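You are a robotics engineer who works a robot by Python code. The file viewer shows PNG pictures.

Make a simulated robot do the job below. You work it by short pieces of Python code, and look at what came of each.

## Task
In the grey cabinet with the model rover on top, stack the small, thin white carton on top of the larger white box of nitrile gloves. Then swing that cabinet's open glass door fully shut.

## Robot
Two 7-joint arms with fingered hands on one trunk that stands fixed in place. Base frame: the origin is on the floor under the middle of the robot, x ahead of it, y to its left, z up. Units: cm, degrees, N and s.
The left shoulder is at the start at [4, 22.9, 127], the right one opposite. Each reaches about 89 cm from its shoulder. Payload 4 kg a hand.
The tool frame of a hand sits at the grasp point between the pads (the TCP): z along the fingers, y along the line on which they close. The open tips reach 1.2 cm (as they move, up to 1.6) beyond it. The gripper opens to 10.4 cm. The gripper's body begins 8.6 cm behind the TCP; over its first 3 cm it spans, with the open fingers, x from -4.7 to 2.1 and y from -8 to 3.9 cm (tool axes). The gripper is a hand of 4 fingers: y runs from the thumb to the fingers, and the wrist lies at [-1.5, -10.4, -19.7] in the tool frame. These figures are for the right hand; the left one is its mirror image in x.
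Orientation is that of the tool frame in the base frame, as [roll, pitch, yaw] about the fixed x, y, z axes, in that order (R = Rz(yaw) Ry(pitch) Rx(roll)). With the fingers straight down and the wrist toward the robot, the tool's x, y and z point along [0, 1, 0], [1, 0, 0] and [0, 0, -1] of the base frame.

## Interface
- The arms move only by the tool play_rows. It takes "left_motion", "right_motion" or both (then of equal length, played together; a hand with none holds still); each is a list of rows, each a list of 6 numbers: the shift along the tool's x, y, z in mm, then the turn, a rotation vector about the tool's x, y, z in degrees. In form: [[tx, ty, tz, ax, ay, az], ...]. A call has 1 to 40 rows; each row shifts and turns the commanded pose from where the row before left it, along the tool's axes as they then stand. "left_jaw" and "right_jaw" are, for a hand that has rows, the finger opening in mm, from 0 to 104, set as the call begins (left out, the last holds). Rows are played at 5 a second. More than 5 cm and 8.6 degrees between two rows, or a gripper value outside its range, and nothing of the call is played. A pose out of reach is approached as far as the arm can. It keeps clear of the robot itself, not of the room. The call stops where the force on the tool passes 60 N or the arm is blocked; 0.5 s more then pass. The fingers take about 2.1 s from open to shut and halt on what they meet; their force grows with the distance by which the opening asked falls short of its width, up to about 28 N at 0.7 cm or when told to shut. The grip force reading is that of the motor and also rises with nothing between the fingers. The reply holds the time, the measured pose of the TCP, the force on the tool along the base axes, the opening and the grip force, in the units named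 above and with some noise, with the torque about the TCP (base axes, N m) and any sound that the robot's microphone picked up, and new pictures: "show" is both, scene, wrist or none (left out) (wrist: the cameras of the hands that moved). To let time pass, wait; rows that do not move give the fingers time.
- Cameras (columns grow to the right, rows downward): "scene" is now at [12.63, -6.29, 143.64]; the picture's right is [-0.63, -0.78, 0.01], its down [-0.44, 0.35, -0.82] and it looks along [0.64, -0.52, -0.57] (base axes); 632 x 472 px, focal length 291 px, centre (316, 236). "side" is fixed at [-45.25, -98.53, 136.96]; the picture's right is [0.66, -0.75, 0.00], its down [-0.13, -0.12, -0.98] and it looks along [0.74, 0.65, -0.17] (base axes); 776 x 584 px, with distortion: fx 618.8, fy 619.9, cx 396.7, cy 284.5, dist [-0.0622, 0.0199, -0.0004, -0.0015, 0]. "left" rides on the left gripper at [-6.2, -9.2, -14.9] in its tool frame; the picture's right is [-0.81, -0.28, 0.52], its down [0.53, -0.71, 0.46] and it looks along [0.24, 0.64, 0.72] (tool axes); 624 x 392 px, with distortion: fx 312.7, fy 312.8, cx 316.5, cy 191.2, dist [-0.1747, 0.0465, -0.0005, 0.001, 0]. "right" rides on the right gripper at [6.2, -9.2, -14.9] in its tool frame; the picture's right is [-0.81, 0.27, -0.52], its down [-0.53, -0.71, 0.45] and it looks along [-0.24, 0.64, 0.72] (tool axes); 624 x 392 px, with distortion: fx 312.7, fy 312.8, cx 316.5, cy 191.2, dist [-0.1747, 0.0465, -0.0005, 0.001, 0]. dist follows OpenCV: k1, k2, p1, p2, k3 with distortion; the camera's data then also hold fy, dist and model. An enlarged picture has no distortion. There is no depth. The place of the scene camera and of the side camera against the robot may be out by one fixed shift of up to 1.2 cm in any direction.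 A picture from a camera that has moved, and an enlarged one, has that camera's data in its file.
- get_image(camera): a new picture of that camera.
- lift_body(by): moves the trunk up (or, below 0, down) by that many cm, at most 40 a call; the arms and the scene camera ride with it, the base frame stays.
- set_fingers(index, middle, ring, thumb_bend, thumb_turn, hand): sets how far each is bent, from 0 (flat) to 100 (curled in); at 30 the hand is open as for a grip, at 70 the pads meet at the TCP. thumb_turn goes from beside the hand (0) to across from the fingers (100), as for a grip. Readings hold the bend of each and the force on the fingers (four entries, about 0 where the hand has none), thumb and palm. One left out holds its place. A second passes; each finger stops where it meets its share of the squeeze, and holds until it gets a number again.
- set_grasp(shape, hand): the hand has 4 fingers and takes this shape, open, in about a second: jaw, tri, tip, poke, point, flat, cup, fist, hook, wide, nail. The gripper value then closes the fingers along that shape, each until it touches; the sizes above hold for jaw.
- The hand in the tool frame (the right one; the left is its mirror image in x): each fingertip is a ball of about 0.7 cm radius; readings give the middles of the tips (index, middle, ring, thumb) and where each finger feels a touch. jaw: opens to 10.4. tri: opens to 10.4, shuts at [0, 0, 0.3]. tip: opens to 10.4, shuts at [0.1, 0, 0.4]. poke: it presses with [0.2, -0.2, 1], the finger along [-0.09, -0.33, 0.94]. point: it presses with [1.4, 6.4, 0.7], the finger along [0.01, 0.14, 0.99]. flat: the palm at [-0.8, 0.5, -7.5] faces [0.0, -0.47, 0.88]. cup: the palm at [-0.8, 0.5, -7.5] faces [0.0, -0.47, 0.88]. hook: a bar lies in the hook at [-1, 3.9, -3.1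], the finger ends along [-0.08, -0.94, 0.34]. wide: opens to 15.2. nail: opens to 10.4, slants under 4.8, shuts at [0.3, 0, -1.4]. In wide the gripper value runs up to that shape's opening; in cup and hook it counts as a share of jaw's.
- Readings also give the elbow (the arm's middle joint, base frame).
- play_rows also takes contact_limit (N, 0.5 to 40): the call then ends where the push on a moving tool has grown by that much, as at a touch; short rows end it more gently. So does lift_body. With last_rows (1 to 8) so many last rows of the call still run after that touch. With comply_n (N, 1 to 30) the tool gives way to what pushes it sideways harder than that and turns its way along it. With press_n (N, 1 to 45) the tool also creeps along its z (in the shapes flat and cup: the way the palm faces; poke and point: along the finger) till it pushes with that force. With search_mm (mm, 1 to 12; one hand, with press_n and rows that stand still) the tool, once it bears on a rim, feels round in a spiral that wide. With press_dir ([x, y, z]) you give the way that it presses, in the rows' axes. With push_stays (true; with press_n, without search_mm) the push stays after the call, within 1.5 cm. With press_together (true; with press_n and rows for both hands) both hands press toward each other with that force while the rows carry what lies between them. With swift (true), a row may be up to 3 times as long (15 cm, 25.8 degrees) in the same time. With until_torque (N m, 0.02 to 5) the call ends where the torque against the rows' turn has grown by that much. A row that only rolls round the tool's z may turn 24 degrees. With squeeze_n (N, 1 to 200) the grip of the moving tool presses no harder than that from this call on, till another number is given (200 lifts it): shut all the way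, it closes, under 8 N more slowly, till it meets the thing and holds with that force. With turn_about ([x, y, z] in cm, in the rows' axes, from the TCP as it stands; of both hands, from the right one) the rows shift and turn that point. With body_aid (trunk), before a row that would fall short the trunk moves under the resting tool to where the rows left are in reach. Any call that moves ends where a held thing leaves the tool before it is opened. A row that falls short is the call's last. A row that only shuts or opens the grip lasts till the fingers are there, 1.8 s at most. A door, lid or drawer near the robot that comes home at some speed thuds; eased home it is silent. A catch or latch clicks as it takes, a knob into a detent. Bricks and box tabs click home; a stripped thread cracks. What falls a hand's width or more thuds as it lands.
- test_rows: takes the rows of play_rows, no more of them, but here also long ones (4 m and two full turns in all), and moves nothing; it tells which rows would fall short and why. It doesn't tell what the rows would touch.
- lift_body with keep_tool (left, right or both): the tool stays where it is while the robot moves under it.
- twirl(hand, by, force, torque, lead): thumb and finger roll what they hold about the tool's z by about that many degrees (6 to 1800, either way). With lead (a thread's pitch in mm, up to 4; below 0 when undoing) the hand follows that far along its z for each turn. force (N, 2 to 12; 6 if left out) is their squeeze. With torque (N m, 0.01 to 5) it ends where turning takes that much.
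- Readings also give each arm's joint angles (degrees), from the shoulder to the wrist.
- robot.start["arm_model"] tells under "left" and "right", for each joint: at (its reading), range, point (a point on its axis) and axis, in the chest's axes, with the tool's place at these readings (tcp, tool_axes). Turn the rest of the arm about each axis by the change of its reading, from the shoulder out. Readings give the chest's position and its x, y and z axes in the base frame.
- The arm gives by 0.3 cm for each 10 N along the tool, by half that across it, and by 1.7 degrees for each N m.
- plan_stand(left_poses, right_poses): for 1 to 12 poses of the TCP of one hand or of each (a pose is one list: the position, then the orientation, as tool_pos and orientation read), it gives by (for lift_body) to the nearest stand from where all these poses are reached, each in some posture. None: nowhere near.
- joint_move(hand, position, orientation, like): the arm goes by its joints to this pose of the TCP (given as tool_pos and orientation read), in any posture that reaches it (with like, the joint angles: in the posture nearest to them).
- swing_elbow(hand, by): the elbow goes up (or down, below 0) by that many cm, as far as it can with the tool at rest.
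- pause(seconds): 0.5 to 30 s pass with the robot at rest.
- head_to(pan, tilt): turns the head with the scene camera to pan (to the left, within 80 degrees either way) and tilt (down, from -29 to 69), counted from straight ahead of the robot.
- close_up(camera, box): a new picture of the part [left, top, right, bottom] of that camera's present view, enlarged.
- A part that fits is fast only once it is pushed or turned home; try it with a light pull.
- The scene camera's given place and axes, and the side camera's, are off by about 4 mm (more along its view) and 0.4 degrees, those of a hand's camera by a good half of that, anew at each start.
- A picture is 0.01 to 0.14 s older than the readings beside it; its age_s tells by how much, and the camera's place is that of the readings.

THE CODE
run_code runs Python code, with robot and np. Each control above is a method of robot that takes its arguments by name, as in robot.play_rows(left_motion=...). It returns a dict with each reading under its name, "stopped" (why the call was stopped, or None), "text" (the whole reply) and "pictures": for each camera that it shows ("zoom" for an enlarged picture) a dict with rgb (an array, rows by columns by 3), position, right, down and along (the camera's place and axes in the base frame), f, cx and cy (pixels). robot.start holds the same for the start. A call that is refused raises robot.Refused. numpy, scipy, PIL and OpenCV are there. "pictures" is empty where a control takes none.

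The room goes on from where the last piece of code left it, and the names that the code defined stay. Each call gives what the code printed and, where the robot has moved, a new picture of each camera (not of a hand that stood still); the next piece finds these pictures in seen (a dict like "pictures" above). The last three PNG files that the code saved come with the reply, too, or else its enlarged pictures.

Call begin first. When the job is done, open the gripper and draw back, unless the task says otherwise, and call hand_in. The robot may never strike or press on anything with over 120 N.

Request:
begin()

```text
The code runs in /workdir/runs/start0.
time_s: 0.0
left_tool_pos: [31.48, -0.23, 138.34]
left_orientation: [-179.9, 0.0, 90.1]
left_force: [-0.2, 0.1, 0.6]
left_wrist_torque: [0.0, -0.03, -0.05]
left_opening: 10.33
left_gripper_force: 0.1
left_shape: jaw
left_bend: [30.0, 30.0, 30.0, 30.0, 97.0]
left_finger forces: [0.0, 0.0, 0.0, 0.1, 0.1, 0.0]
left_fingertips: [[-0.64, 5.77, 0.31], [1.01, 5.94, 0.45], [2.86, 5.99, -0.07], [-0.02, -5.91, 0.2]]
left_joint angles: [134.8, 18.5, -69.3, 114.6, -73.7, 107.8, -80.2]
left_elbow: [27.01, 30.82, 151.46]
right_tool_pos: [26.28, -36.91, 142.43]
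right_orientation: [179.9, 0.0, 90.1]
right_force: [0.0, -0.3, 0.9]
right_wrist_torque: [0.01, -0.02, -0.01]
right_opening: 10.39
right_gripper_force: 0.1
right_shape: jaw
right_bend: [30.0, 30.0, 30.0, 30.0, 97.0]
right_finger forces: [0.0, 0.0, 0.1, 0.0, 0.0, 0.0]
right_fingertips: [[0.65, 5.75, 0.33], [-1.12, 5.89, 0.46], [-2.78, 5.9, 0.04], [-0.02, -5.91, 0.23]]
right_joint angles: [38.6, 113.8, 24.5, 117.0, -57.0, 99.7, -145.2]
right_elbow: [-3.21, -53.9, 140.74]
trunk travel left (down, up): [-47.5, 3.2]
chest position: [1.68, -0.08, 127.02]
chest axes: [[0.9999, 0.0002, -0.0132], [-0.0002, 1.0, 0.0], [0.0132, 0.0, 0.9999]]
head pan, tilt: [-39.1, 33.9]
at 0 s; pictures: scene, right, left, side
```

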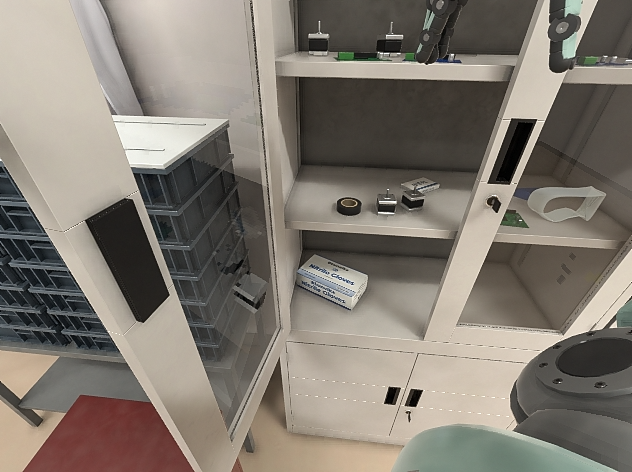

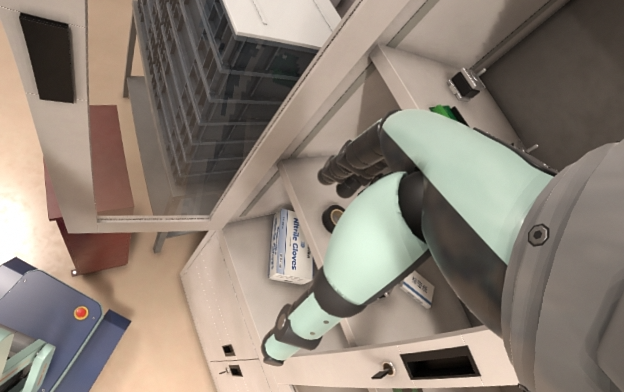

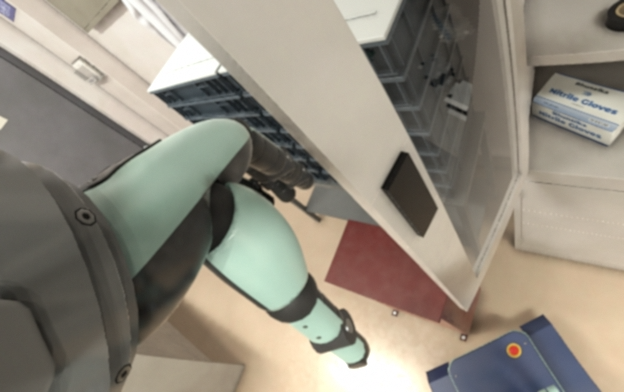

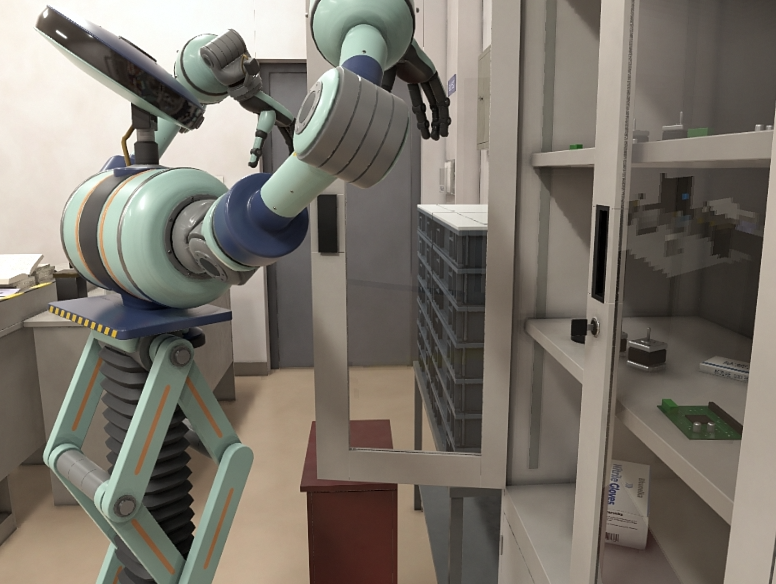

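```python
import json
from PIL import Image
print(robot.start.keys())
print(robot.start['arm_model'])
for k,v in robot.start['pictures'].items():
    print(k,{a:b for a,b in v.items() if a!='rgb'})
r=robot.close_up(camera='scene',box=[320,150,470,262])
r=robot.close_up(camera='scene',box=[270,220,420,332])
r=robot.close_up(camera='side',box=[560,280,776,442])
```

```text
dict_keys(['stopped', 'text', 'time_s', 'left_tool_pos', 'left_orientation', 'left_force', 'left_wrist_torque', 'left_opening', 'left_gripper_force', 'left_shape', 'left_bend', 'left_finger forces', 'left_fingertips', 'left_joint angles', 'left_elbow', 'right_tool_pos', 'right_orientation', 'right_force', 'right_wrist_torque', 'right_opening', 'right_gripper_force', 'right_shape', 'right_bend', 'right_finger forces', 'right_fingertips', 'right_joint angles', 'right_elbow', 'trunk travel left (down, up)', 'chest position', 'chest axes', 'head pan, tilt', 'pictures', 'arm_model'])
{'left': {'at': [134.79, 18.47, -69.31, 114.57, -73.75, 107.81, -80.15], 'range': [[-66.0, 170.0], [-23.0, 147.0], [-147.0, 147.0], [2.0, 144.0], [-164.0, 164.0], [-115.0, 115.0], [-172.0, 172.0]], 'point': [[2.32, 15.8, 0.07], [2.32, 22.89, 0.07], [9.19, 26.17, 7.07], [25.07, 31.11, 24.79], [23.66, 21.39, 28.62], [16.86, 1.25, 31.53], [20.29, 1.26, 27.23]], 'axis': [[0.0, -1.0, 0.0], [-0.7138, 0.0, 0.7003], [-0.6642, -0.3168, -0.677], [0.7462, -0.3352, -0.5752], [0.3168, 0.9387, -0.136], [0.771, -0.1714, 0.6134], [-0.6229, -0.0022, 0.7823]], 'slides': [False, False, False, False, False, False, False], 'tcp': [27.83, -0.2, 12.09], 'tool_axes': [[-0.0011, 1.0, 0.002], [0.9996, 0.0011, 0.0267], [0.0267, 0.002, -0.9996]]}, 'right': {'at': [38.59, 113.82, 24.53, 116.96, -56.97, 99.7, -145.23], 'range': [[-66.0, 170.0], [-23.0, 147.0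], [-147.0, 147.0], [2.0, 144.0], [-164.0, 164.0], [-115.0, 115.0], [-172.0, 172.0]], 'point': [[2.32, -15.79, 0.07], [2.32, -22.89, 0.07], [-0.32, -32.34, 3.3], [-5.09, -53.89, 13.48], [0.19, -50.45, 21.93], [11.53, -38.34, 35.54], [14.95, -38.35, 31.23]], 'axis': [[0.0, -1.0, 0.0], [-0.7733, 0.0, -0.6341], [-0.2561, -0.9148, 0.3124], [-0.8487, 0.3675, 0.3804], [0.5286, 0.5642, 0.6343], [-0.4471, 0.8202, -0.357], [0.6223, -0.0015, -0.7828]], 'slides': [False, False, False, False, False, False, False], 'tcp': [22.48, -36.88, 16.09], 'tool_axes': [[-0.0008, 1.0, -0.0025], [0.9997, 0.0008, 0.0259], [0.0259, -0.0025, -0.9997]]}}
scene {'position': array([ 12.63,  -6.29, 143.64]), 'right': array([-0.6308, -0.7759,  0.0083]), 'down': array([-0.4433,  0.3516, -0.8246]), 'along': array([ 0.6369, -0.5238, -0.5657]), 'f': 290.9, 'cx': 316.0, 'cy': 236.0, 'age_s': 0.047}
right {'position': array([ 17.1 , -30.66, 157.34]), 'right': array([ 0.2754, -0.8093,  0.5188]), 'down': array([-0.7133, -0.5338, -0.4542]), 'along': array([ 0.6445, -0.2449, -0.7243]), 'f': 312.7, 'cx': 316.5, 'cy': 191.2, 'fy': 312.8, 'dist': array([-0.1747,  0.0465, -0.0005,  0.001 ,  0.    ]), 'model': 'radial', 'age_s': 0.021}
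left {'position': array([ 22.21,  -6.43, 153.29]), 'right': array([-0.2736, -0.8098, -0.5191]), 'down': array([-0.7145,  0.5323, -0.4539]), 'along': array([ 0.6438,  0.2468, -0.7243]), 'f': 312.7, 'cx': 316.5, 'cy': 191.2, 'fy': 312.8, 'dist': array([-0.1747,  0.0465, -0.0005,  0.001 ,  0.    ]), 'model': 'radial', 'age_s': 0.048}
side {'position': array([-45.25, -98.53, 136.96]), 'right': array([ 0.6644, -0.7473,  0.    ]), 'down': array([-0.1296, -0.1152, -0.9848]), 'along': array([ 0.736 ,  0.6544, -0.1734]), 'f': 618.8, 'cx': 396.7, 'cy': 284.5, 'fy': 619.9, 'dist': array([-0.0622,  0.0199, -0.0004, -0.0015,  0.    ]), 'model': 'radial', 'age_s': 0.027}
at 0 s; pictures: 002_zoom.png, 003_zoom.png, 004_zoom.png
```

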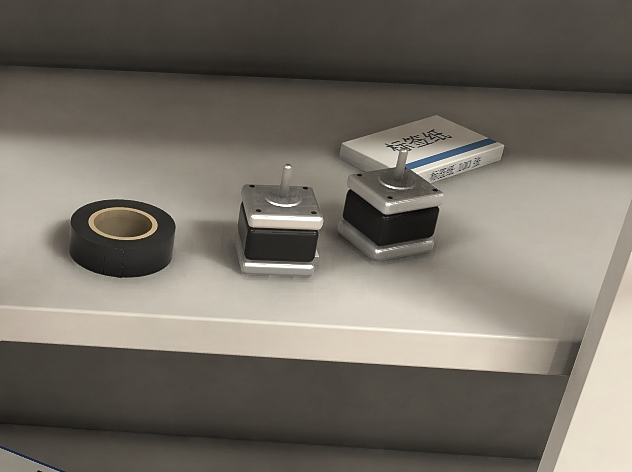

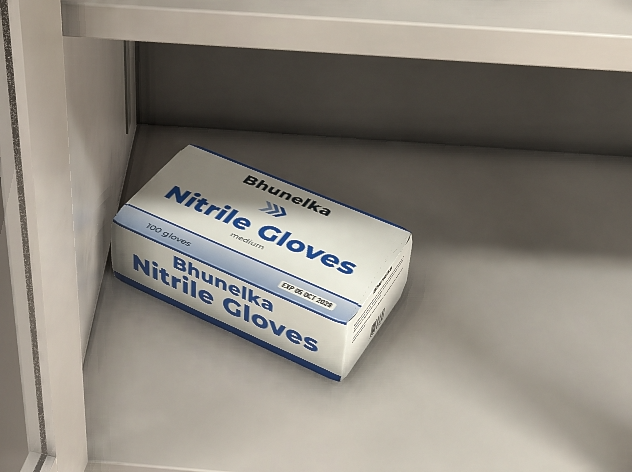

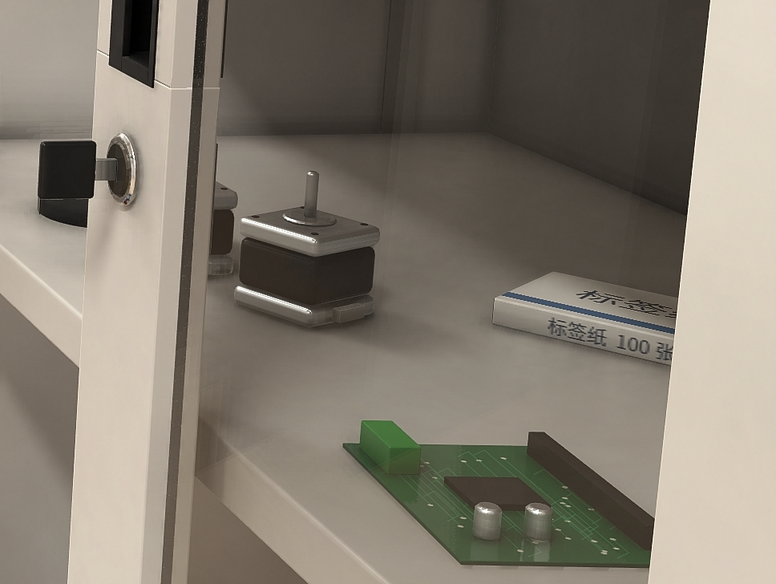

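```python
import cv2
from scipy.spatial.transform import Rotation as Rot
np.set_printoptions(precision=2,suppress=True,linewidth=150)
def Kd(c):
    K=np.array([[c['f'],0,c['cx']],[0,c.get('fy',c['f']),c['cy']],[0,0,1.]])
    return K,np.array(c.get('dist',np.zeros(5)),float)
def Rc(c):
    M=np.array([c['right'],c['down'],c['along']],float).T
    u,s,vt=np.linalg.svd(M); return u@vt
def ray(c,u,v):
    K,d=Kd(c)
    p=cv2.undistortPointsIter(np.array([[[u,v]]],float),K,d,None,None,(3,100,1e-9))[0,0]
    r=Rc(c)@np.array([p[0],p[1],1.]); return np.array(c['position'],float),r/np.linalg.norm(r)
def proj(c,P):
    K,d=Kd(c); P=np.atleast_2d(np.array(P,float))
    Q=(P-c['position'])@Rc(c)
    return cv2.projectPoints(Q,np.zeros(3),np.zeros(3),K,d)[0][:,0]
def tri(*obs):
    A=np.zeros((3,3));b=np.zeros(3);rs=[]
    for c,u,v in obs:
        o,r=ray(c,u,v);M=np.eye(3)-np.outer(r,r);A+=M;b+=M@o;rs.append((o,M))
    P=np.linalg.solve(A,b)
    return P,np.array([np.linalg.norm(M@(P-o)) for o,M in rs])
def onz(c,u,v,z):
    o,r=ray(c,u,v);return o+r*(z-o[2])/r[2]
def onplane(c,u,v,p,n):
    o,r=ray(c,u,v);return o+r*np.dot(np.array(p)-o,n)/np.dot(r,n)
def save(c,name,s=1):
    im=Image.fromarray(c['rgb'])
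    if s!=1: im=im.resize((int(im.width*s),int(im.height*s)),Image.LANCZOS)
    im.save(name)
S0=robot.start['pictures']
zA=robot.close_up(camera='scene',box=[320,150,470,262])['pictures']['zoom']
zB=robot.close_up(camera='scene',box=[270,220,420,332])['pictures']['zoom']
zC=robot.close_up(camera='side',box=[560,280,776,442])['pictures']['zoom']
h1=robot.head_to(pan=-45,tilt=-25)['pictures']['scene']; save(h1,'a.png')
h2=robot.head_to(pan=0,tilt=15)['pictures']['scene']; save(h2,'b.png')
h3=robot.head_to(pan=-70,tilt=25)['pictures']['scene']; save(h3,'c.png')
r=robot.head_to(pan=-39,tilt=34)
```

```text
at 6 s; pictures: scene, side, a.png, b.png, c.png
```

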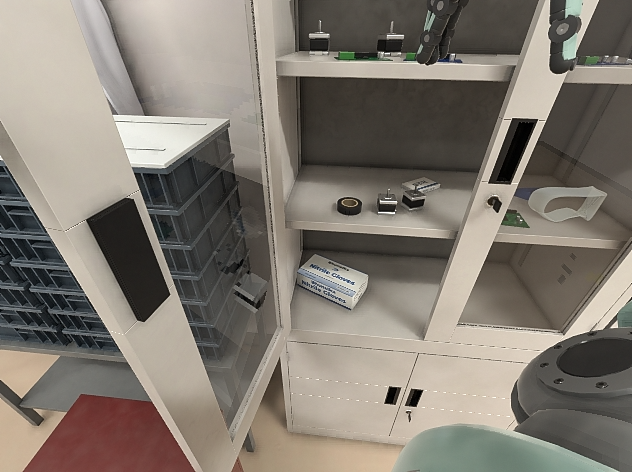

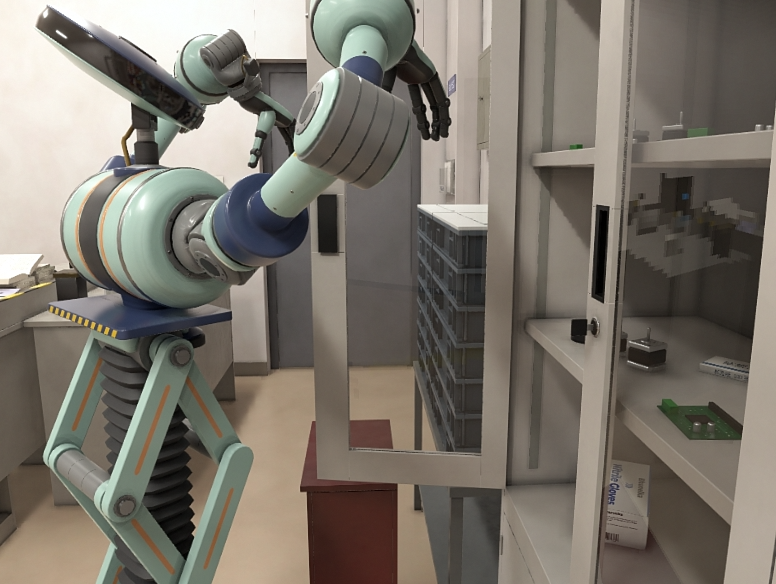

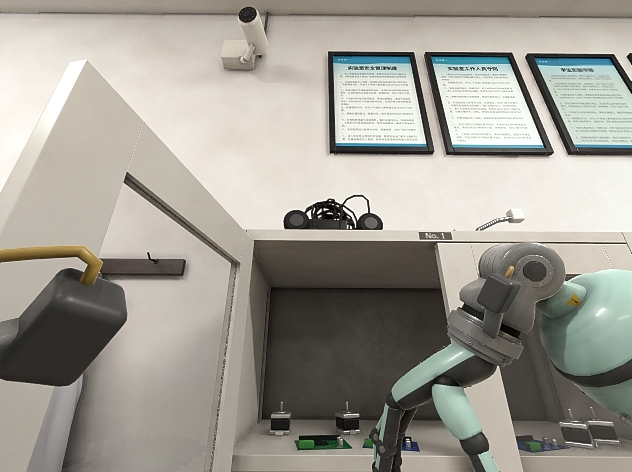

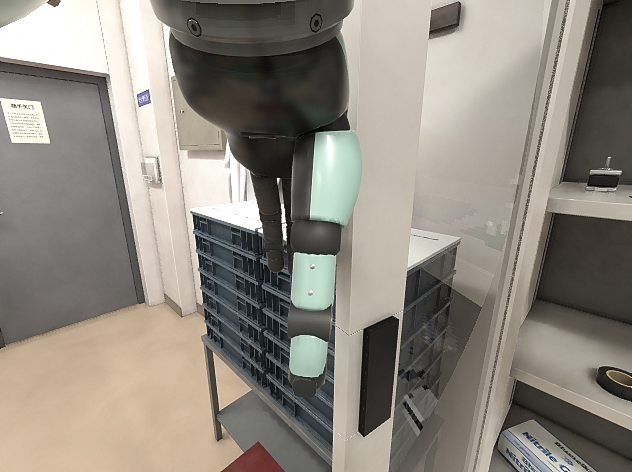

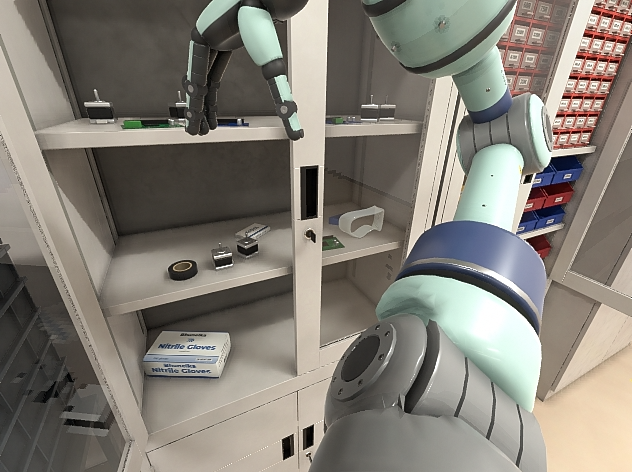

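```python
zD=robot.close_up(camera='right',box=[240,140,460,330])['pictures']['zoom']
zE=robot.close_up(camera='left',box=[480,0,624,200])['pictures']['zoom']
zF=robot.close_up(camera='side',box=[490,400,730,584])['pictures']['zoom']
for z in (zD,zE,zF): print(z['rgb'].shape)
```

```text
(388, 624, 3)
(388, 624, 3)
(584, 776, 3)
at 6 s; pictures: 013_zoom.png, 014_zoom.png, 015_zoom.png
```

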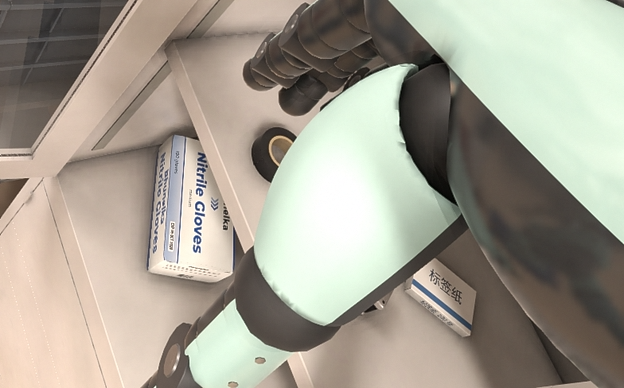

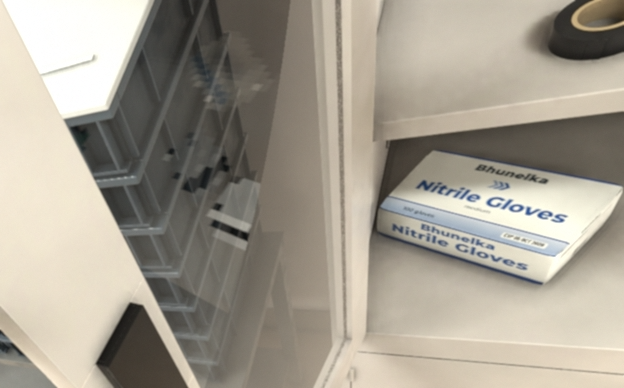

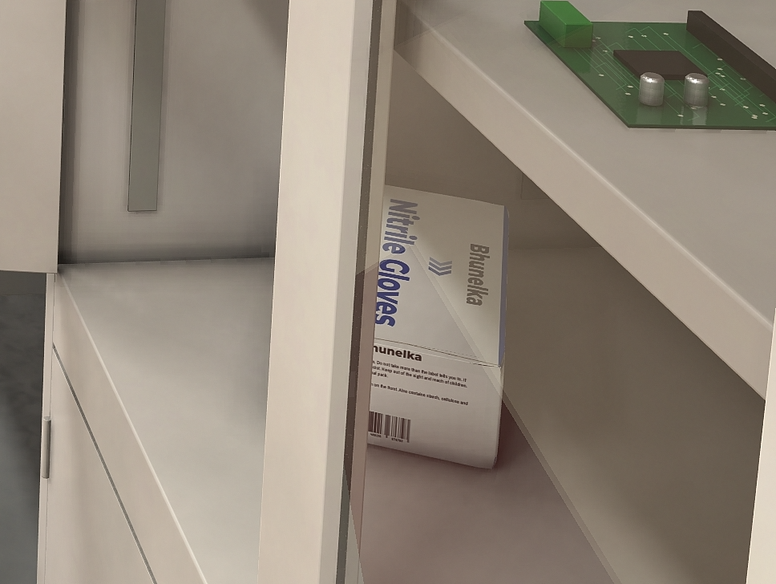

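```python
sc,sd,rt,lf=S0['scene'],S0['side'],S0['right'],S0['left']
def T(n,*o):
    P,e=tri(*o);print(n,P,e);return P
# glove box
g1=T('glove top back right',(zB,411,233),(zF,504,367),(zE,622,185),(zD,232,274))
g2=T('glove top back left',(zB,190,144),(zF,508,206),(zE,436,151))
g3=T('glove top front left',(zB,112,222),(zE,379,207),(zD,174,135))
g4=T('glove top front right',(zB,347,323),(zE,556,257),(zD,163,261))
g5=T('glove bottom front right',(zB,341,381),(zE,544,283),(zD,148,272))
# carton
c1=T('carton top front right',(zA,504,145),(zD,471,331))
c2=T('carton top back right',(zA,437,114),(zD,477,291))
c3=T('carton top front left',(zC,494,296),(zD,412,285))
c4=T('carton top back left',(zA,341,143),(zC,553,272))
m1=T('motor2 shaft top',(zA,403,151),(zC,312,172))
k=T('key lock',(sc,497,201),(zC,122,170),(rt,388,367))
T('door bottom hinge',(sc,285,331),(sd,505,487),(lf,522,176))
T('mid shelf left front top',(sc,285,221),(sd,525,321),(zD,168,42))
T('top shelf left front top',(sc,275,61),(sd,532,153),(rt,376,45))
T('door free bottom corner',(sd,317,478),(lf,466,311),(rt,67,233))
T('door glass corner bottom free',(sd,349,449),(sc,231,441),(rt,97,218))
T('door glass corner bottom hinge',(sd,482,454),(sc,278,325),(rt,210,216))
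```

```text
glove top back right [ 57.77 -66.3   77.64] [0.29 0.37 0.4  0.68]
glove top back left [ 77.5  -59.49  77.89] [0.18 0.45 0.57]
glove top front left [ 74.89 -49.2   76.15] [0.36 0.21 0.34]
glove top front right [ 54.05 -55.36  77.24] [0.48 0.36 0.43]
glove bottom front right [ 54.5  -55.99  70.29] [0.42 0.21 0.44]
carton top front right [ 50.57 -84.12 108.28] [0.08 0.08]
carton top back right [ 56.21 -84.79 108.41] [0.28 0.28]
carton top front left [ 51.03 -73.91 109.28] [0.16 0.16]
carton top back left [ 57.39 -74.66 108.95] [0.25 0.25]
motor2 shaft top [ 48.11 -66.87 113.99] [0.31 0.31]
key lock [ 29.9  -65.99 117.42] [0.32 0.27 0.31]
door bottom hinge [ 60.65 -34.46  71.24] [0.36 0.8  1.11]
mid shelf left front top [ 62.1  -37.3  108.13] [0.21 0.27 0.36]
top shelf left front top [ 62.17 -37.35 140.54] [0.45 0.86 0.58]
door free bottom corner [36.53 -3.   72.23] [0.29 0.23 0.31]
door glass corner bottom free [41.01 -8.75 79.49] [0.47 0.29 0.37]
door glass corner bottom hinge [ 58.08 -31.04  79.18] [0.17 0.39 0.28]
at 6 s; pictures: none, as the robot has not moved
```

```python
FT={}
for b in (0,10,20,30,40,50,60):
    r=robot.set_fingers(index=b,middle=b,ring=b,thumb_bend=b,hand='right')
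    FT[b]=np.array(r['right_fingertips']); print(b,r['right_bend'],r['right_fingertips'])
for b in (70,80,90,100):
    r=robot.set_fingers(index=b,middle=b,ring=b,thumb_bend=10,hand='right')
    print('f',b,r['right_bend'],r['right_fingertips'])
r=robot.set_fingers(index=10,middle=10,ring=10,thumb_bend=10,hand='right')
for b in (70,80,90,100):
    r=robot.set_fingers(thumb_bend=b,hand='right')
    print('t',b,r['right_bend'],r['right_fingertips'][3])
r=robot.set_fingers(thumb_bend=40,hand='right')
for t in (100,85,70,50,25):
    r=robot.set_fingers(thumb_turn=t,hand='right')
    print('turn',t,r['right_bend'],r['right_fingertips'][3])
for s in ('wide','nail','tip','tri','jaw'):
    r=robot.set_grasp(shape=s,hand='right'); print(s,r['right_bend'],r['right_fingertips'],r['right_opening'])
print(r['text'])
```

```text
0 [1.0, 0.0, 0.0, 3.0, 99.0] [[1.18, 9.45, -2.33], [-1.04, 10.6, -1.91], [-3.26, 9.84, -2.37], [-0.26, -7.83, -0.76]]
10 [9.0, 10.0, 10.0, 14.0, 100.0] [[0.95, 8.6, -1.31], [-1.11, 9.29, -0.85], [-3.13, 8.71, -1.32], [-0.14, -7.54, -0.42]]
20 [19.0, 20.0, 20.0, 24.0, 98.0] [[0.8, 7.28, -0.4], [-1.05, 7.64, 0.02], [-2.89, 7.4, -0.63], [-0.1, -6.77, -0.16]]
30 [32.0, 30.0, 30.0, 35.0, 97.0] [[0.56, 5.39, 0.41], [-1.11, 5.97, 0.36], [-2.67, 6.04, 0.03], [0.02, -5.89, 0.08]]
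40 [31.0, 40.0, 40.0, 39.0, 97.0] [[0.67, 5.83, 0.3], [-1.09, 4.68, 0.4], [-2.74, 4.67, 0.02], [0.24, -4.62, 0.31]]
50 [50.0, 50.0, 50.0, 49.0, 98.0] [[0.62, 3.26, 0.42], [-1.11, 3.24, 0.37], [-2.72, 3.4, 0.06], [0.39, -3.4, 0.31]]
60 [59.0, 60.0, 60.0, 60.0, 98.0] [[0.57, 2.07, 0.38], [-1.11, 2.04, 0.41], [-2.68, 2.04, -0.06], [0.5, -2.23, 0.35]]
f 70 [69.0, 69.0, 70.0, 7.0, 100.0] [[0.65, 0.65, 0.43], [-1.08, 0.74, 0.38], [-2.72, 0.83, -0.07], [-0.12, -7.4, -0.51]]
f 80 [77.0, 80.0, 79.0, 13.0, 97.0] [[0.53, -0.78, -0.65], [-0.98, -1.04, -1.6], [-2.5, -1.1, -1.67], [-0.1, -7.38, -0.46]]
f 90 [86.0, 90.0, 89.0, 12.0, 97.0] [[0.41, -1.72, -2.66], [-0.9, -1.36, -3.97], [-2.37, -1.68, -4.19], [-0.1, -7.38, -0.46]]
f 100 [94.0, 100.0, 100.0, 12.0, 97.0] [[0.41, -1.42, -4.75], [-0.95, -0.78, -5.72], [-2.52, -0.97, -6.23], [-0.1, -7.38, -0.46]]
t 70 [35.0, 34.0, 40.0, 72.0, 98.0] [0.66, -0.93, 0.43]
t 80 [18.0, 18.0, 22.0, 93.0, 83.0] [0.65, 0.93, -0.36]
t 90 [11.0, 10.0, 10.0, 99.0, 82.0] [0.5, 1.7, -0.77]
t 100 [11.0, 10.0, 10.0, 100.0, 79.0] [0.7, 2.6, -1.47]
turn 100 [11.0, 10.0, 10.0, 33.0, 100.0] [0.01, -5.3, 0.2]
turn 85 [11.0, 10.0, 10.0, 32.0, 98.0] [1.5, -5.44, 0.24]
turn 70 [11.0, 10.0, 10.0, 32.0, 93.0] [2.71, -5.19, -0.03]
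turn 50 [11.0, 10.0, 10.0, 18.0, 84.0] [3.68, -5.39, -0.39]
turn 25 [11.0, 10.0, 10.0, 20.0, 76.0] [4.81, -5.27, -0.68]
wide [14.0, 15.0, 12.0, 0.0, 100.0] [[0.56, 8.26, -1.53], [-1.13, 8.55, -1.47], [-2.81, 8.39, -1.71], [0.14, -8.3, -1.49]] 15.17
nail [31.0, 92.0, 93.0, 36.0, 99.0] [[-0.07, 5.88, 0.28], [-0.9, -0.27, -4.58], [-2.52, -0.7, -5.38], [0.18, -5.95, 0.04]] 8.99
tip [30.0, 93.0, 95.0, 35.0, 97.0] [[0.01, 5.75, 0.15], [-0.97, -0.51, -4.74], [-2.5, -0.67, -5.46], [0.05, -6.03, 0.09]] 9.73
tri [33.0, 33.0, 95.0, 35.0, 97.0] [[0.79, 5.39, 0.44], [-0.84, 5.38, 0.37], [-2.5, -0.67, -5.46], [0.05, -6.03, 0.09]] 9.49
jaw [33.0, 30.0, 34.0, 35.0, 97.0] [[0.63, 5.44, 0.37], [-1.06, 5.86, 0.37], [-2.68, 5.44, 0.14], [0.05, -6.03, 0.09]] 9.65
time_s: 38.1
left_tool_pos: [31.51, -0.17, 138.2]
left_orientation: [-179.9, -0.1, 90.1]
left_force: [-0.1, -0.9, -0.2]
left_wrist_torque: [-0.04, 0.01, -0.03]
left_opening: 10.33
left_gripper_force: 0.0
left_shape: jaw
left_bend: [30.0, 30.0, 30.0, 30.0, 97.0]
left_finger forces: [0.0, 0.1, 0.1, 0.1, 0.0, 0.0]
left_fingertips: [[-0.64, 5.77, 0.31], [1.01, 5.94, 0.45], [2.86, 5.99, -0.07], [-0.02, -5.91, 0.2]]
left_joint angles: [134.7, 18.6, -69.3, 114.8, -73.7, 107.8, -80.1]
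left_elbow: [27.33, 31.07, 151.6]
right_tool_pos: [26.14, -37.02, 142.33]
right_orientation: [-180.0, 0.1, 90.1]
right_force: [-0.4, -0.6, 0.2]
right_wrist_torque: [0.0, 0.03, 0.01]
right_opening: 9.65
right_gripper_force: 0.1
right_shape: jaw
right_bend: [33.0, 30.0, 34.0, 35.0, 97.0]
right_finger forces: [0.1, 0.1, 0.0, 0.0, 0.1, 0.0]
right_fingertips: [[0.63, 5.44, 0.37], [-1.06, 5.86, 0.37], [-2.68, 5.44, 0.14], [0.05, -6.03, 0.09]]
right_joint angles: [39.0, 113.6, 24.4, 117.1, -56.9, 100.1, -145.2]
right_elbow: [-3.06, -53.98, 140.75]
trunk travel left (down, up): [-47.5, 3.2]
chest position: [1.67, -0.08, 127.02]
chest axes: [[0.9999, 0.0, -0.0132], [0.0, 1.0, 0.0], [0.0132, 0.0, 0.9999]]
head pan, tilt: [-39.0, 33.9]
at 38 s; pictures: scene, right, side
```

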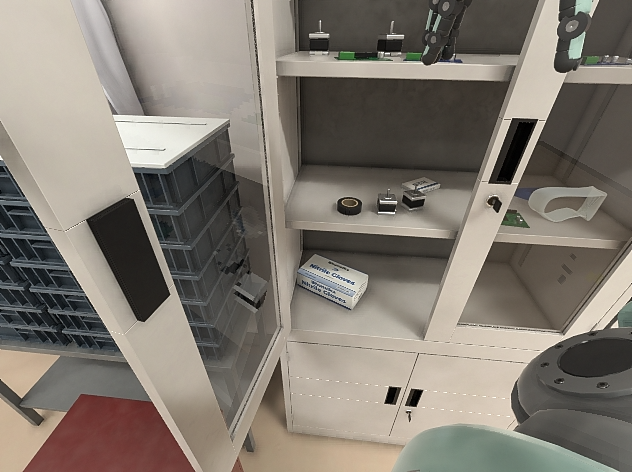

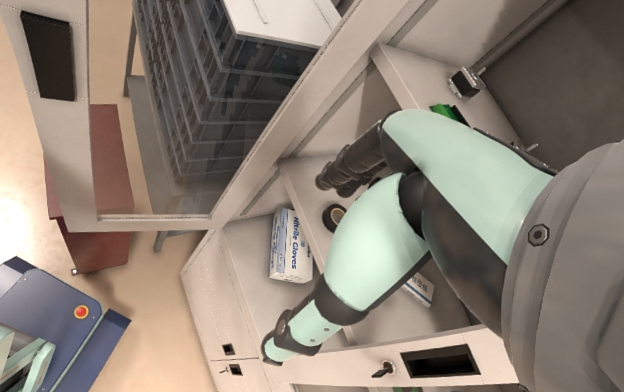

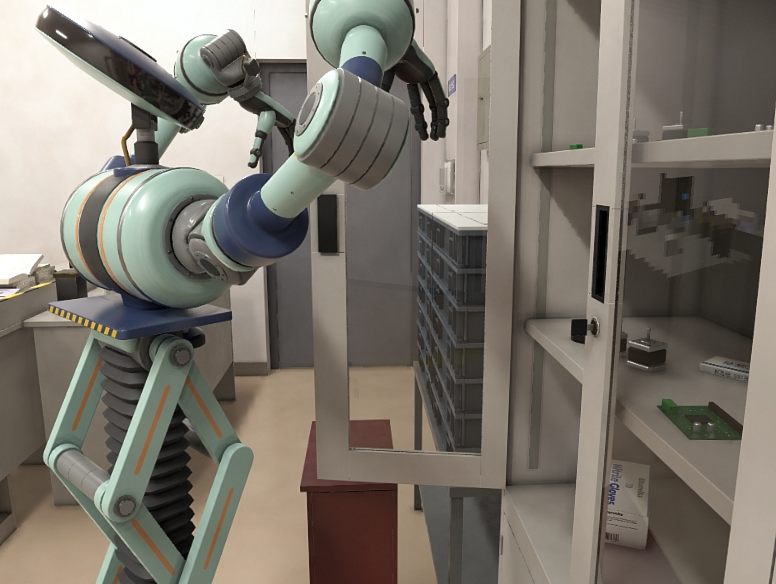

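```python
AM=robot.start['arm_model']
st=dict(r)
def upd(r):
    global st
    st.update({k:v for k,v in r.items() if k!='pictures'}); return r
def Rof(rpy): return Rot.from_euler('xyz',rpy,degrees=True).as_matrix()
def rpy(R): return Rot.from_matrix(R).as_euler('xyz',degrees=True)
def chest(s=None):
    s=s or st
    M=np.array(s['chest axes']).T;u,_,vt=np.linalg.svd(M)
    return np.array(s['chest position'],float),u@vt
def fk(h,q,ch=None,full=False):
    m=AM[h];cp,cR=ch or chest()
    R=cR.copy();t=cp.copy();pts=[];axs=[];Ts=[]
    for i in range(7):
        p=np.array(m['point'][i]);a=np.array(m['axis'][i]);a=a/np.linalg.norm(a)
        pts.append(R@p+t);axs.append(R@a)
        Ri=Rot.from_rotvec(a*np.radians(q[i]-m['at'][i])).as_matrix()
        t=t+R@(p-Ri@p);R=R@Ri;Ts.append((R.copy(),t.copy()))
    A=np.array(m['tool_axes']).T;u,_,vt=np.linalg.svd(A);A=u@vt
    P=R@np.array(m['tcp'])+t;RT=R@A
    if full: return P,RT,np.array(pts),np.array(axs),Ts
    return P,RT
for h in ('left','right'):
    P,R,pts,axs,_=fk(h,st[h+'_joint angles'],full=True);print(P,rpy(R),st[h+'_tool_pos']);print(pts)
    print('wrist in tool',(pts[5]-P)@R,'axis7',axs[6]@R)
P,R,pts,axs,_=fk('right',st['right_joint angles'],full=True)
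im=seen['side']['rgb'].copy()
for p in proj(sd,pts): cv2.circle(im,tuple(int(x) for x in p),3,(255,0,0),-1)
Image.fromarray(im).save('a.png')
d=np.abs(seen['side']['rgb'].astype(int)-sd['rgb'].astype(int)).sum(2).clip(0,255).astype(np.uint8)
Image.fromarray(d).save('b.png')
```

```text
[ 29.64  -0.19 138.64] [179.28  -0.16  90.04] [31.51, -0.17, 138.2]
[[  3.99  15.72 127.06]
 [  3.99  22.81 127.06]
 [ 10.96  26.11 133.95]
 [ 27.09  31.11 151.43]
 [ 25.72  21.38 155.26]
 [ 18.94   1.24 158.24]
 [ 22.31   1.26 153.89]]
wrist in tool [  1.5  -10.45 -19.72] axis7 [ 0.  -0.6 -0.8]
[ 24.17 -37.02 142.73] [179.4    0.18  90.08] [26.14, -37.02, 142.33]
[[  3.99 -15.87 127.06]
 [  3.99 -22.97 127.06]
 [  1.39 -32.44 130.28]
 [ -3.26 -54.03 140.42]
 [  2.09 -50.59 148.83]
 [ 13.52 -38.47 162.35]
 [ 16.87 -38.48 157.99]]
wrist in tool [ -1.5  -10.44 -19.72] axis7 [-0.   0.6  0.8]
at 38 s; pictures: a.png, b.png
```

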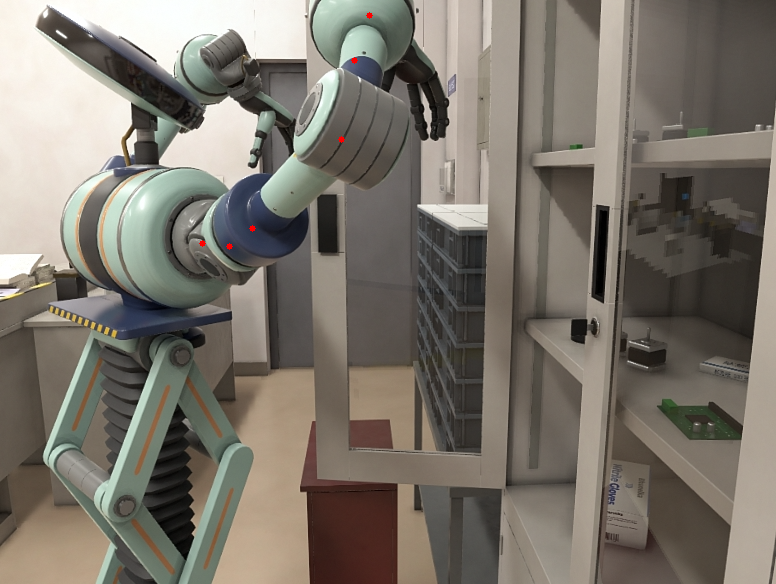

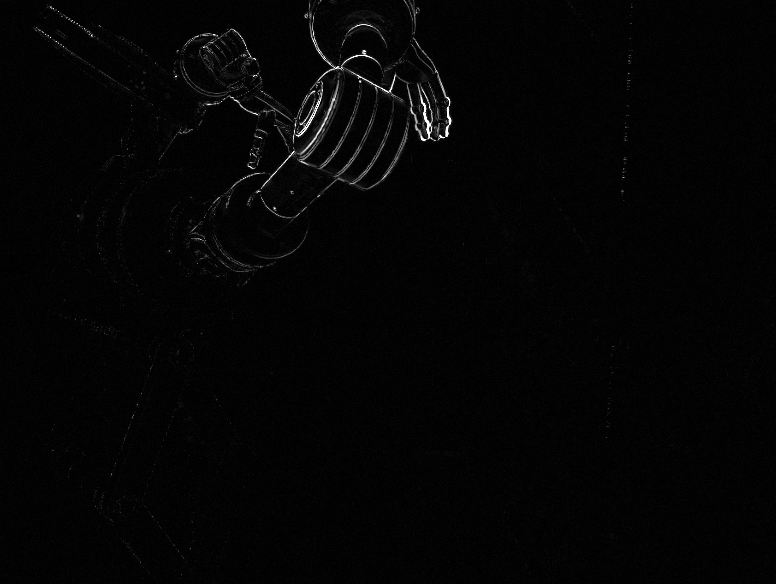

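```python
cp0,cR0=chest(robot.start)
def chest(s=None,dz=0):
    s=s or st
    M=np.array(s['chest axes']).T;u,_,vt=np.linalg.svd(M);R=u@vt
    return np.array(s['chest position'],float)+R@np.array([cp0[0],0,0])+np.array([0,0,dz]),R@cR0
for h in ('left','right'):
    P,R=fk(h,st[h+'_joint angles']);print(P,rpy(R),st[h+'_tool_pos'])
O=np.array([60.65,-34.5,0]);U=np.array([-.7071,-.7071,0]);D=np.array([.7071,-.7071,0]);Z=np.array([0,0,1.])
def C(u,d,z): return O+u*U+d*D+z*Z
def toC(P): P=np.array(P)-O;return np.stack([P@U,P@D,P@Z],-1)
def pose(h): return np.array(st[h+'_tool_pos'],float),Rof(st[h+'_orientation'])
def ori(head,tx=0,ty=0):
    # head: heading of tool y (deg); tx>0: fingers lean along +y (wrist back); ty>0: fingers lean along +x
    a=np.radians(head);y=np.array([np.cos(a),np.sin(a),0]);z=-Z;x=np.cross(y,z)
    R=np.array([x,y,z]).T
    return R@Rot.from_euler('x',-tx,degrees=True).as_matrix()@Rot.from_euler('y',ty,degrees=True).as_matrix()
def rows_between(P0,R0,P1,R1,step=2.,astep=5.,n=None):
    rv=Rot.from_matrix(R0.T@R1).as_rotvec()
    if n is None: n=max(1,int(np.ceil(max(np.linalg.norm(P1-P0)/step,np.degrees(np.linalg.norm(rv))/astep))))
    rows=[];R=R0.copy();dR=Rot.from_rotvec(rv/n).as_matrix()
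    for i in range(n):
        rows.append([float(x) for x in list(R.T@(P1-P0)/n*10)+list(np.degrees(rv/n))]);R=R@dR
    return rows
def path_rows(h,wps,step=2.,astep=5.):
    P,R=pose(h);rows=[]
    for P1,R1 in wps:
        P1=np.array(P1,float);R1=R if R1 is None else R1
        rows+=rows_between(P,R,P1,R1,step,astep);P,R=P1,R1
    return rows
def rep(h):
    print(h,'pos',st[h+'_tool_pos'],'cab',toC(st[h+'_tool_pos']),'ori',st[h+'_orientation'],'F',st[h+'_force'],'open',st[h+'_opening'],'q',st[h+'_joint angles'],'elbow',toC(st[h+'_elbow']),'chest z',st['chest position'][2],'stopped',st['stopped'])
def go(h,wps,step=2.,astep=5.,**kw):
    rows=path_rows(h,wps,step,astep)
    for i in range(0,len(rows),40):
        r=upd(robot.play_rows(**{h+'_motion':rows[i:i+40]},**kw))
        if r['stopped']: break
    rep(h);return r
def test(h,wps,step=2.,astep=5.):
    rows=path_rows(h,wps,step,astep)
    if len(rows)>40: rows=path_rows(h,wps,1000,1000)
    return robot.test_rows(**{h+'_motion':rows})['text']
def ik(h,P,R,q0,ch=None,qref=None,it=60,wn=0.0):
    q=np.array(q0,float);rg=np.array(AM[h]['range'])
    for k in range(it):
        p,Rr,pts,axs,_=fk(h,q,ch,True)
        e=np.r_[P-p,Rot.from_matrix(R@Rr.T).as_rotvec()*20]
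        J=np.vstack([np.cross(axs,p-pts).T,axs.T*20])
        Ji=J.T@np.linalg.inv(J@J.T+0.3*np.eye(6));dq=Ji@e
        if qref is not None and k<it-15: dq+=(np.eye(7)-np.linalg.pinv(J)@J)@np.radians(np.array(qref)-q)*0.3
        dq=np.degrees(dq);m=np.abs(dq).max()
        if m>15:dq*=15/m
        q=np.clip(q+dq,rg[:,0]+2,rg[:,1]-2)
        if m<0.005 and qref is None:break
    return q,np.linalg.norm(e)
print(toC(pose('right')[0]),toC(pts))
print(test('right',[(C(22,-12,122),ori(-60,10))]))
print(ik('right',C(22,-12,122),ori(-60,10),st['right_joint angles']))
for n,p in dict(g1=g1,g2=g2,g3=g3,g4=g4,c1=c1,c2=c2,c3=c3,c4=c4,m1=m1,k=k).items(): print(n,toC(p))
```

```text
[ 31.47  -0.19 138.25] [-179.96   -0.16   90.05] [31.51, -0.17, 138.2]
[ 26.06 -37.01 142.41] [-179.84    0.18   90.09] [26.14, -37.02, 142.33]
[ 26.18 -22.62 142.33] [[ 26.89 -53.24 127.06]
 [ 31.91 -48.22 127.06]
 [ 40.44 -43.36 130.28]
 [ 59.   -31.38 140.42]
 [ 52.78 -30.03 148.83]
 [ 36.13 -30.52 162.35]
 [ 33.77 -28.14 157.99]]
every row is in reach
right fingertips at the last pose, as now bent (base frame): [[39.7, -45.9, 122.6], [38.5, -47.2, 122.7], [37.1, -48.0, 123.1], [33.5, -36.4, 120.9]]
(array([   8.24,  120.03,   10.54,  142.  , -100.97,   95.12,  -67.26]), np.float64(0.3788810439822097))
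g1 [24.52 20.45 77.64]
g2 [ 5.75 29.59 77.89]
g3 [ 0.33 20.47 76.15]
g4 [19.42 10.09 77.24]
c1 [ 42.21  27.95 108.28]
c2 [ 38.7   32.42 108.41]
c3 [ 34.67  21.06 109.28]
c4 [ 30.7   26.09 108.95]
m1 [ 31.76  14.02 113.99]
k [ 44.01   0.53 117.42]
at 40 s; pictures: scene, side
```

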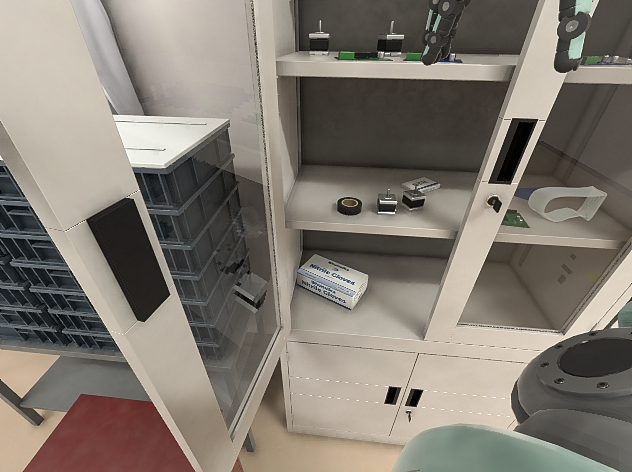

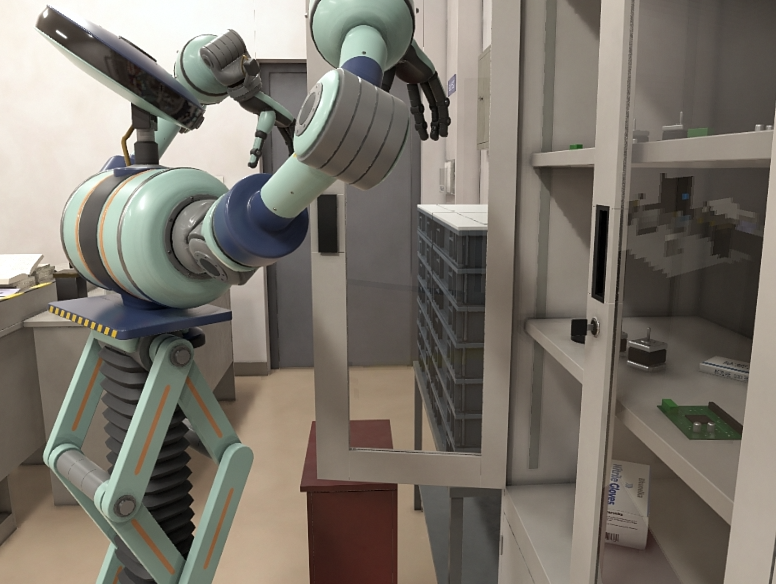

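```python
r=go('right',[(C(24,-14,130),ori(-35,10)),(C(23,-7,122),ori(-60,15))],step=1.5,astep=4)
v1=robot.get_image(camera='right')['pictures']['right']
```

```text
right pos [39.29, -45.72, 122.2] cab [ 23.04  -7.17 122.2 ] ori [164.6, 0.1, 30.1] F [0.7, -0.1, -0.3] open 9.65 q [9.0, 114.4, 6.0, 138.9, -113.2, 97.2, -73.2] elbow [ 53.36 -25.52 141.77] chest z 127.1 stopped None
at 47 s; pictures: scene, right, side
```

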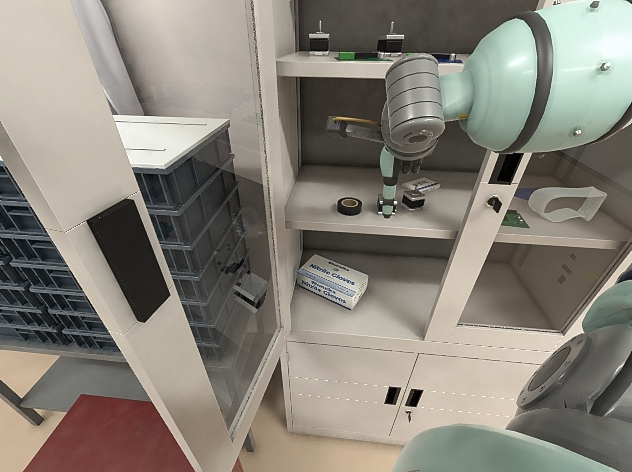

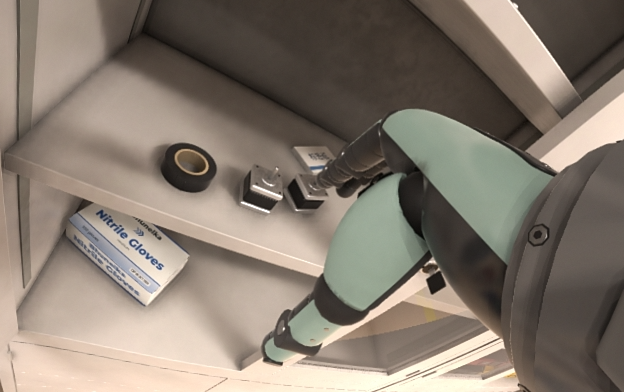

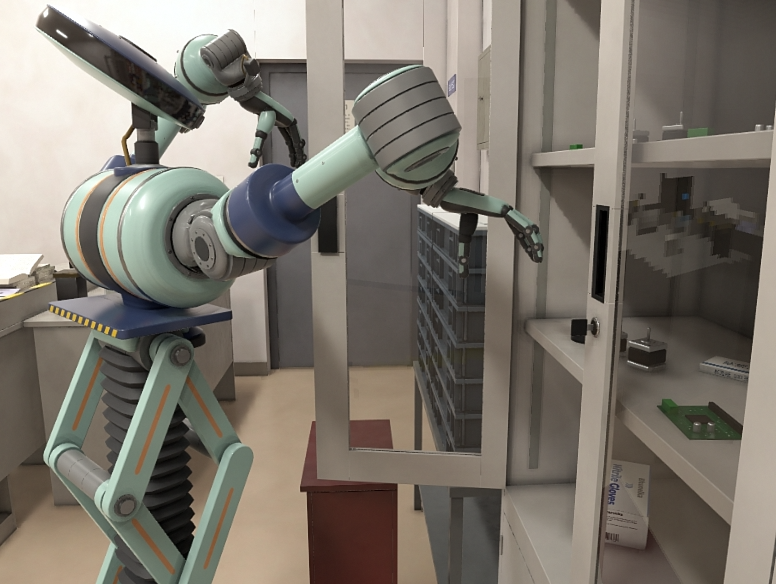

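```python
upd(robot.set_grasp(shape='fist',hand='right'))
r=go('right',[(C(24,-4,122),ori(-78,15))],step=1.5,astep=4)
v2=robot.get_image(camera='right')['pictures']['right']
v2a=robot.close_up(camera='right',box=[170,110,370,236])['pictures']['zoom']
```

```text
right pos [40.93, -48.74, 121.85] cab [ 24.01  -3.87 121.85] ori [165.3, 0.2, 12.3] F [0.8, -0.2, 0.3] open 0.0 q [-6.0, 122.2, 12.6, 127.9, -106.7, 100.4, -60.6] elbow [ 48.83 -24.58 145.84] chest z 127.11 stopped None
at 52 s; pictures: scene, right, side, 052_zoom.png
```

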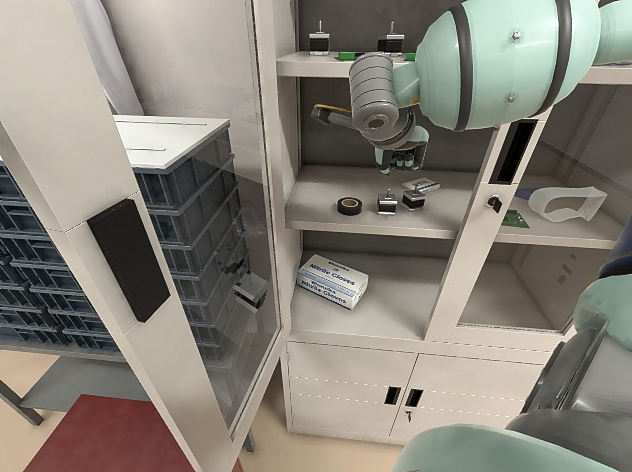

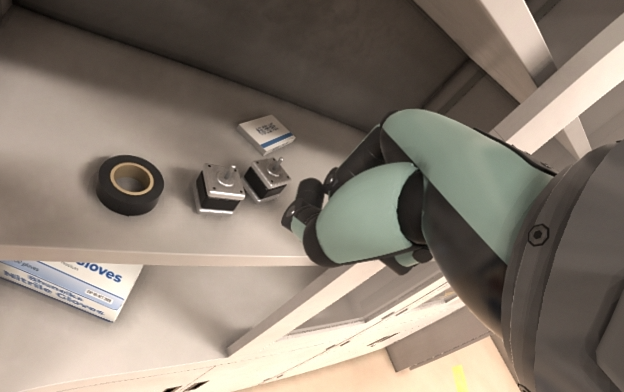

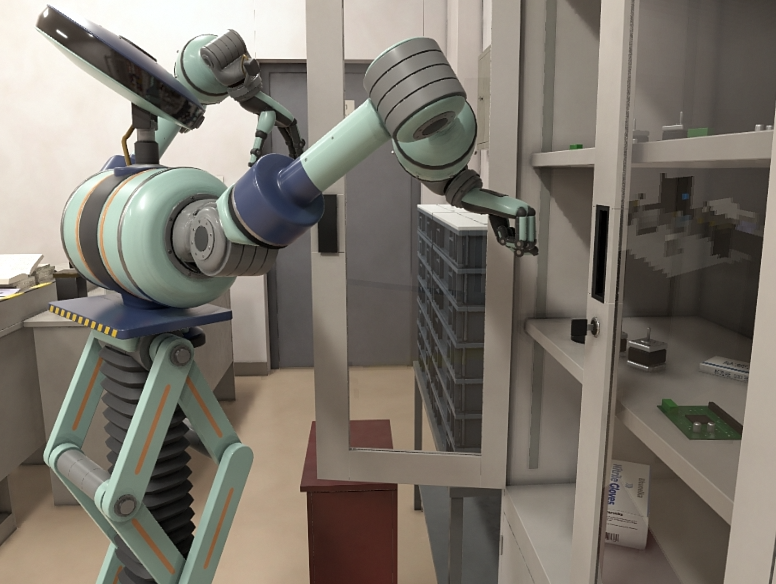

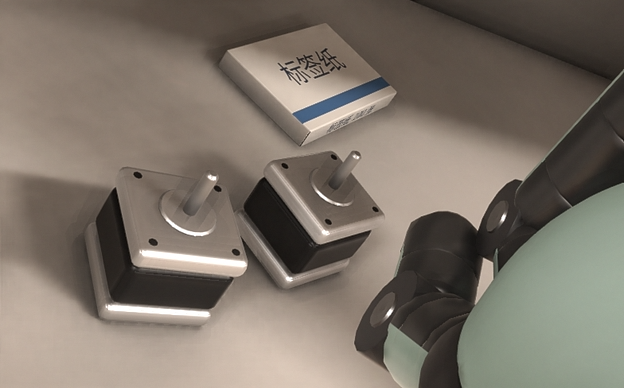

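```python
v2b=robot.close_up(camera='right',box=[218,100,318,163])['pictures']['zoom']
sA=robot.close_up(camera='scene',box=[370,160,450,220])['pictures']['zoom']
sB=robot.close_up(camera='side',box=[640,320,760,410])['pictures']['zoom']
print(v2b['position'],toC(v2b['position']))
```

```text
[ 44.25 -34.91 133.86] [ 11.89 -11.31 133.86]
at 52 s; pictures: 054_zoom.png, 055_zoom.png, 056_zoom.png
```

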